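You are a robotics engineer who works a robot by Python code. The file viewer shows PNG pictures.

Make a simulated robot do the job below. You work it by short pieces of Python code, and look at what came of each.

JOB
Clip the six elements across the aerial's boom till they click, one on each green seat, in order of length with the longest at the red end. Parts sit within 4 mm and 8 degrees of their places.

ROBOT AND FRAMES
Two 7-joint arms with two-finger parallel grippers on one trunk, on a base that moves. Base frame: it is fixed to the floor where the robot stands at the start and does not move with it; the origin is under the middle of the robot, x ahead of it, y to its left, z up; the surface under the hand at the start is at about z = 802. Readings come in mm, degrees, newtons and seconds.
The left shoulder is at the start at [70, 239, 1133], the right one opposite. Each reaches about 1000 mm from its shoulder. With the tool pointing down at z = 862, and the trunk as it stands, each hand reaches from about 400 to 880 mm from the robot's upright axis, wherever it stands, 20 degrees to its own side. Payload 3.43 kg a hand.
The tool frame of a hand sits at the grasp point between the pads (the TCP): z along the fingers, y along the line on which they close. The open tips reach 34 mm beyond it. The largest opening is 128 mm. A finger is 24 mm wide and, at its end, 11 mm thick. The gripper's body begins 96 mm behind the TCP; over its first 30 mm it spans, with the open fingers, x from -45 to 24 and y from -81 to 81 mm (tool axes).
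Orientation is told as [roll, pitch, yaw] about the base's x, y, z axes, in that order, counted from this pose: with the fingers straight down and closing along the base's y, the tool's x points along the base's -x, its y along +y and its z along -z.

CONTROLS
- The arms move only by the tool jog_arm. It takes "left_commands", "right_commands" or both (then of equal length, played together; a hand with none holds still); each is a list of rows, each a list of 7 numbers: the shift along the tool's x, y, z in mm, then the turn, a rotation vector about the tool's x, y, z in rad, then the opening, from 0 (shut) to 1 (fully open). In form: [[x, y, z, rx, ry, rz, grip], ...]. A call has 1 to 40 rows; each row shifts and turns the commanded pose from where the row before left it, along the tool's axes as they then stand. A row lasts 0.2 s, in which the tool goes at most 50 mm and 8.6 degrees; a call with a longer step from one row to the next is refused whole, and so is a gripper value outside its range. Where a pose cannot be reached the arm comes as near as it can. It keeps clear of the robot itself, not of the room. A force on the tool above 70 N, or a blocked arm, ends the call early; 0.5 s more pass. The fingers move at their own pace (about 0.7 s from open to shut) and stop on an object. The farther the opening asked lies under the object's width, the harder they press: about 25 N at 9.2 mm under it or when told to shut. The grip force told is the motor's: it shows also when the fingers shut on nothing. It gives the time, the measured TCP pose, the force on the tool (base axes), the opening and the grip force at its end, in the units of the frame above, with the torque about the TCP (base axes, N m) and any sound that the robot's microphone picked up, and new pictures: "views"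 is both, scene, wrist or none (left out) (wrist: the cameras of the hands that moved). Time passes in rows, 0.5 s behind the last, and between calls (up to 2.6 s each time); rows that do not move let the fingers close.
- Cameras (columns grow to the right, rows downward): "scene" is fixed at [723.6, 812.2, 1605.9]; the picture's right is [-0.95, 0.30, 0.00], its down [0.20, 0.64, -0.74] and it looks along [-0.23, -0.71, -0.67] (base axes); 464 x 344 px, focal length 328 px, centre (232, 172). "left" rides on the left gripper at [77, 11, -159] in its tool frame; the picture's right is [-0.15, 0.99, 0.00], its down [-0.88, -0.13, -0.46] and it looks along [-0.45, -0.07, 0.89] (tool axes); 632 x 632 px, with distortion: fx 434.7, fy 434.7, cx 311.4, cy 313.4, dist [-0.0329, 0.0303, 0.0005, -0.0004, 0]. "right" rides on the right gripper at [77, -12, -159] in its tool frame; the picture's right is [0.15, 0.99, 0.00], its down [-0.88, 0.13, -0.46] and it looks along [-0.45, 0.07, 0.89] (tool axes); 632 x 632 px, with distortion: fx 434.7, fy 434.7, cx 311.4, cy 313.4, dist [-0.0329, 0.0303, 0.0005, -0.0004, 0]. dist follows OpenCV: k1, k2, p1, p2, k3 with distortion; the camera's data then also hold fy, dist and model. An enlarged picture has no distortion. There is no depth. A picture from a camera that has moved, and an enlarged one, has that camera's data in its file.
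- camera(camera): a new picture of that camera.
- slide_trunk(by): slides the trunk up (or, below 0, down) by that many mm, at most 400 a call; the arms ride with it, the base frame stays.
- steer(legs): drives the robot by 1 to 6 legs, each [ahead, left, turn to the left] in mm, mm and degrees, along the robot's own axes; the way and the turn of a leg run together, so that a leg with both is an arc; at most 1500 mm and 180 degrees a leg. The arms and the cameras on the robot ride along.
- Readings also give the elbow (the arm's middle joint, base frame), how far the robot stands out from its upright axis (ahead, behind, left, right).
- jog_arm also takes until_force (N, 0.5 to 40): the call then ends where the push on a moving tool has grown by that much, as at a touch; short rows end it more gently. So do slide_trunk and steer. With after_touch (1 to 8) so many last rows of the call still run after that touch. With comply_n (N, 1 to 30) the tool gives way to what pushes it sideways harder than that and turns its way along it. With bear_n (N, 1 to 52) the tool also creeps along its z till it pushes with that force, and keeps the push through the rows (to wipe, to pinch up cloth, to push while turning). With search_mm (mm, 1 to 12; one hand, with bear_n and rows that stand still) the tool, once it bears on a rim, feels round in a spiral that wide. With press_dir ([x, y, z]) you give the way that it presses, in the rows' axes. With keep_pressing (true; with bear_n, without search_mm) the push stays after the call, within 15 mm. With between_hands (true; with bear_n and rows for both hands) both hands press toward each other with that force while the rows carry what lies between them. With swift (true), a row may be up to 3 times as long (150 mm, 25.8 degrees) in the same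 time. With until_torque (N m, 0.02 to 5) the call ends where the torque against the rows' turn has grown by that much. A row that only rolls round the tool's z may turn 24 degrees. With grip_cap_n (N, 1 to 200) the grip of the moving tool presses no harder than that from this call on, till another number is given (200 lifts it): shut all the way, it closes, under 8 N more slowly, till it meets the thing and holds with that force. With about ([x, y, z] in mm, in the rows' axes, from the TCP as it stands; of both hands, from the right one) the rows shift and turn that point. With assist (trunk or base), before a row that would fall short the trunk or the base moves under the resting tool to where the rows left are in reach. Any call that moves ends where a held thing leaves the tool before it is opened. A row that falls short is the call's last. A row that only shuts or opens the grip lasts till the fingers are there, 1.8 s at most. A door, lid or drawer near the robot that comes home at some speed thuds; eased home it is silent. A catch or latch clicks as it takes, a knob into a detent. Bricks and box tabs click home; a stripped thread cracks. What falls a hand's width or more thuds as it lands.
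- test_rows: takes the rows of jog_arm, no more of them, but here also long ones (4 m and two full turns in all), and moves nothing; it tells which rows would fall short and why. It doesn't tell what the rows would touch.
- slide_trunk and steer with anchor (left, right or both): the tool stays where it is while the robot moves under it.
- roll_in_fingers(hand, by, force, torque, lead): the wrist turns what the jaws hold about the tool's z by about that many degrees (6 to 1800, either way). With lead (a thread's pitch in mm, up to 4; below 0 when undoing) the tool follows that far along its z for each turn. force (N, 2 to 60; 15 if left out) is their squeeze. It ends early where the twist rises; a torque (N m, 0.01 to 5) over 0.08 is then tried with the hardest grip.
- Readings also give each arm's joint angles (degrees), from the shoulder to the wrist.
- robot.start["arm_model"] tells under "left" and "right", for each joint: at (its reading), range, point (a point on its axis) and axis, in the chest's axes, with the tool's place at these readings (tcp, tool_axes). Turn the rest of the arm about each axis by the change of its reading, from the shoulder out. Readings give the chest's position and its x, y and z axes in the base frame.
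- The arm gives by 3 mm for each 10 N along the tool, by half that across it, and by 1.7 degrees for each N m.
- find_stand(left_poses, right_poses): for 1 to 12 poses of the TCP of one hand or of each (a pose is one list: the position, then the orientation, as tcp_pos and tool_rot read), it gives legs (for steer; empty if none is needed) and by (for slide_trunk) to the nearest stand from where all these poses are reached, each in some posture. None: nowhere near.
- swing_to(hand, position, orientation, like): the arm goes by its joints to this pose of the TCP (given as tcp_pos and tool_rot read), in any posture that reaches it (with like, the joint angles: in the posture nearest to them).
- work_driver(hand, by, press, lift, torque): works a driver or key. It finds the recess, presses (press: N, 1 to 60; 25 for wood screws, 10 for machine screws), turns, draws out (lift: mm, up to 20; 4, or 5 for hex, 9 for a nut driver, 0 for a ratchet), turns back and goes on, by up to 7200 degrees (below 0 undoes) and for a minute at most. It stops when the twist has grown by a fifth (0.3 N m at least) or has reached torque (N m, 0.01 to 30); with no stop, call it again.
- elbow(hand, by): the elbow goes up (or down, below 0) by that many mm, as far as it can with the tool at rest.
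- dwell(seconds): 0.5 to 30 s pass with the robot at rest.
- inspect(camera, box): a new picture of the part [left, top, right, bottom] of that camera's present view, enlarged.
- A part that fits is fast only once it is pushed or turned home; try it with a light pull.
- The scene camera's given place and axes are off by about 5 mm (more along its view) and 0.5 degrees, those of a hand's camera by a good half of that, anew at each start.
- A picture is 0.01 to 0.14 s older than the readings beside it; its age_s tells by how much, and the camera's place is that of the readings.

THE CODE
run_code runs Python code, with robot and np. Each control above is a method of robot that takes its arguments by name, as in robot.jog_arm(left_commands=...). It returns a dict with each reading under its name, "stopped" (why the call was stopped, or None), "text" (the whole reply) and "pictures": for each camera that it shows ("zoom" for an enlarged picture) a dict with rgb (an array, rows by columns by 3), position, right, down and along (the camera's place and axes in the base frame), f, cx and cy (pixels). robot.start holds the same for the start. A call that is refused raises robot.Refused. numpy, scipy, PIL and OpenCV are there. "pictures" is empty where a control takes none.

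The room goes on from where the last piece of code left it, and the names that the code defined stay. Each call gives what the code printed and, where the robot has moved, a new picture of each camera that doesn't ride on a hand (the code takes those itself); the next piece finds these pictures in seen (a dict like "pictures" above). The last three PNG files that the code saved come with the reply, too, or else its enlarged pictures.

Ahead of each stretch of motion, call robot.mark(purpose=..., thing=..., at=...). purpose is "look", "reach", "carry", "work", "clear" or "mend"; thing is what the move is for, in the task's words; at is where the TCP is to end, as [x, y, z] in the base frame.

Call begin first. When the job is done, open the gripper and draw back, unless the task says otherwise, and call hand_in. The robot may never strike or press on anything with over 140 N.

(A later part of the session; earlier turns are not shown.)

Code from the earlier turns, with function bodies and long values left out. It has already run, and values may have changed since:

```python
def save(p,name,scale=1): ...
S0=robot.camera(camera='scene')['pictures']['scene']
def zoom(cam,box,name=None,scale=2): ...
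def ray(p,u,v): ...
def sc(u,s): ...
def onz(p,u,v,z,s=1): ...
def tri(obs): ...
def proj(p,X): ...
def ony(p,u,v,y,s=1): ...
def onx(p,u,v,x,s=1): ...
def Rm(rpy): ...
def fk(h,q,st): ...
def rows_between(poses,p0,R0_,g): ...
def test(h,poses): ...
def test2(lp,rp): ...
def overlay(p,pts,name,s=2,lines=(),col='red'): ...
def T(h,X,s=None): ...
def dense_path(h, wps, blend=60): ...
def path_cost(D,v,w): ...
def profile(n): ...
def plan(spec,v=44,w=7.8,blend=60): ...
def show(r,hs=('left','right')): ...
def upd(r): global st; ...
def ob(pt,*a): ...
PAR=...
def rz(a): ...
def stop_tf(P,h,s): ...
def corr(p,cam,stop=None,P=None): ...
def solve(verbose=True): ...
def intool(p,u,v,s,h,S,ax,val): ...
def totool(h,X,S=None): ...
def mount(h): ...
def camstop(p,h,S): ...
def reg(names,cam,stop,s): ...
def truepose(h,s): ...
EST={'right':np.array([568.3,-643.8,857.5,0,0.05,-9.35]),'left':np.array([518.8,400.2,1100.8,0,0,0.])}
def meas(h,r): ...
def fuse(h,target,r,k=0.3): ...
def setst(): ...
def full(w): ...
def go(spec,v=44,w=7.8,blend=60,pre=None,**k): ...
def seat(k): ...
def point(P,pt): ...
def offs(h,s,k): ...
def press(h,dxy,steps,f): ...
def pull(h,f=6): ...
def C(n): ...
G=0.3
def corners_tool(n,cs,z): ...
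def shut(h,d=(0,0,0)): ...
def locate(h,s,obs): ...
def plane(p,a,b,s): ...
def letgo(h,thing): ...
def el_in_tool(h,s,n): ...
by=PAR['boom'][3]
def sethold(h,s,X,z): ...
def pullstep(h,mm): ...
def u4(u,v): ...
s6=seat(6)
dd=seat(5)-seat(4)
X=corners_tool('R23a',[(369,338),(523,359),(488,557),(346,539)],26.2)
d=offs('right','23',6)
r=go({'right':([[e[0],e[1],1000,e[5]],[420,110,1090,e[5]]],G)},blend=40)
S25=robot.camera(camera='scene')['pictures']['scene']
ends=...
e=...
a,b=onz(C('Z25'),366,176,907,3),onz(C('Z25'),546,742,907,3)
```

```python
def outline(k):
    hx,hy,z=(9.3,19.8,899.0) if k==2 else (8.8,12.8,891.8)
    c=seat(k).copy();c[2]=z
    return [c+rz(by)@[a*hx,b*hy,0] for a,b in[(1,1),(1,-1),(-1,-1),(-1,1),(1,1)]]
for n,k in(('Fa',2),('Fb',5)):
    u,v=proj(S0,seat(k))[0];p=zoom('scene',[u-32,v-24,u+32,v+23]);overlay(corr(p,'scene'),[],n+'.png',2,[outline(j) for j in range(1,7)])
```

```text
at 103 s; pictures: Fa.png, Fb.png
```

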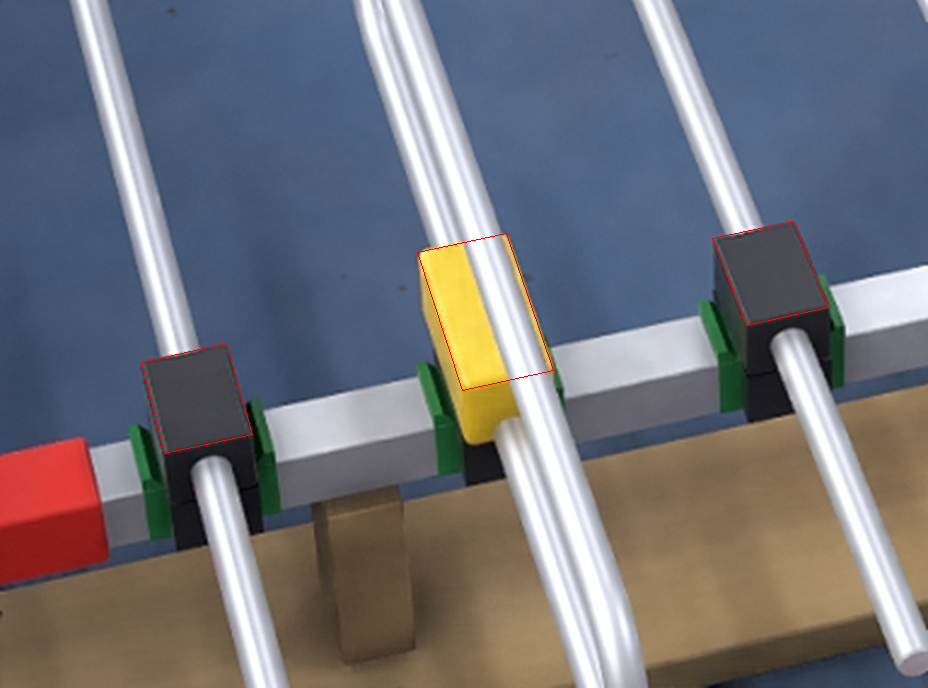

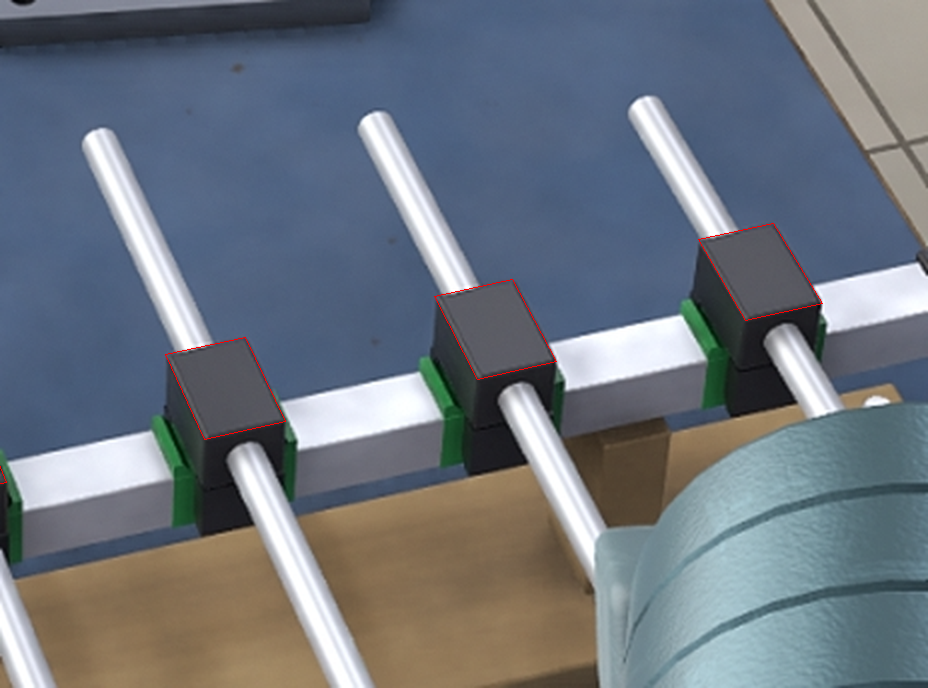

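Request:
hand_in()

```text
Handed in.
```

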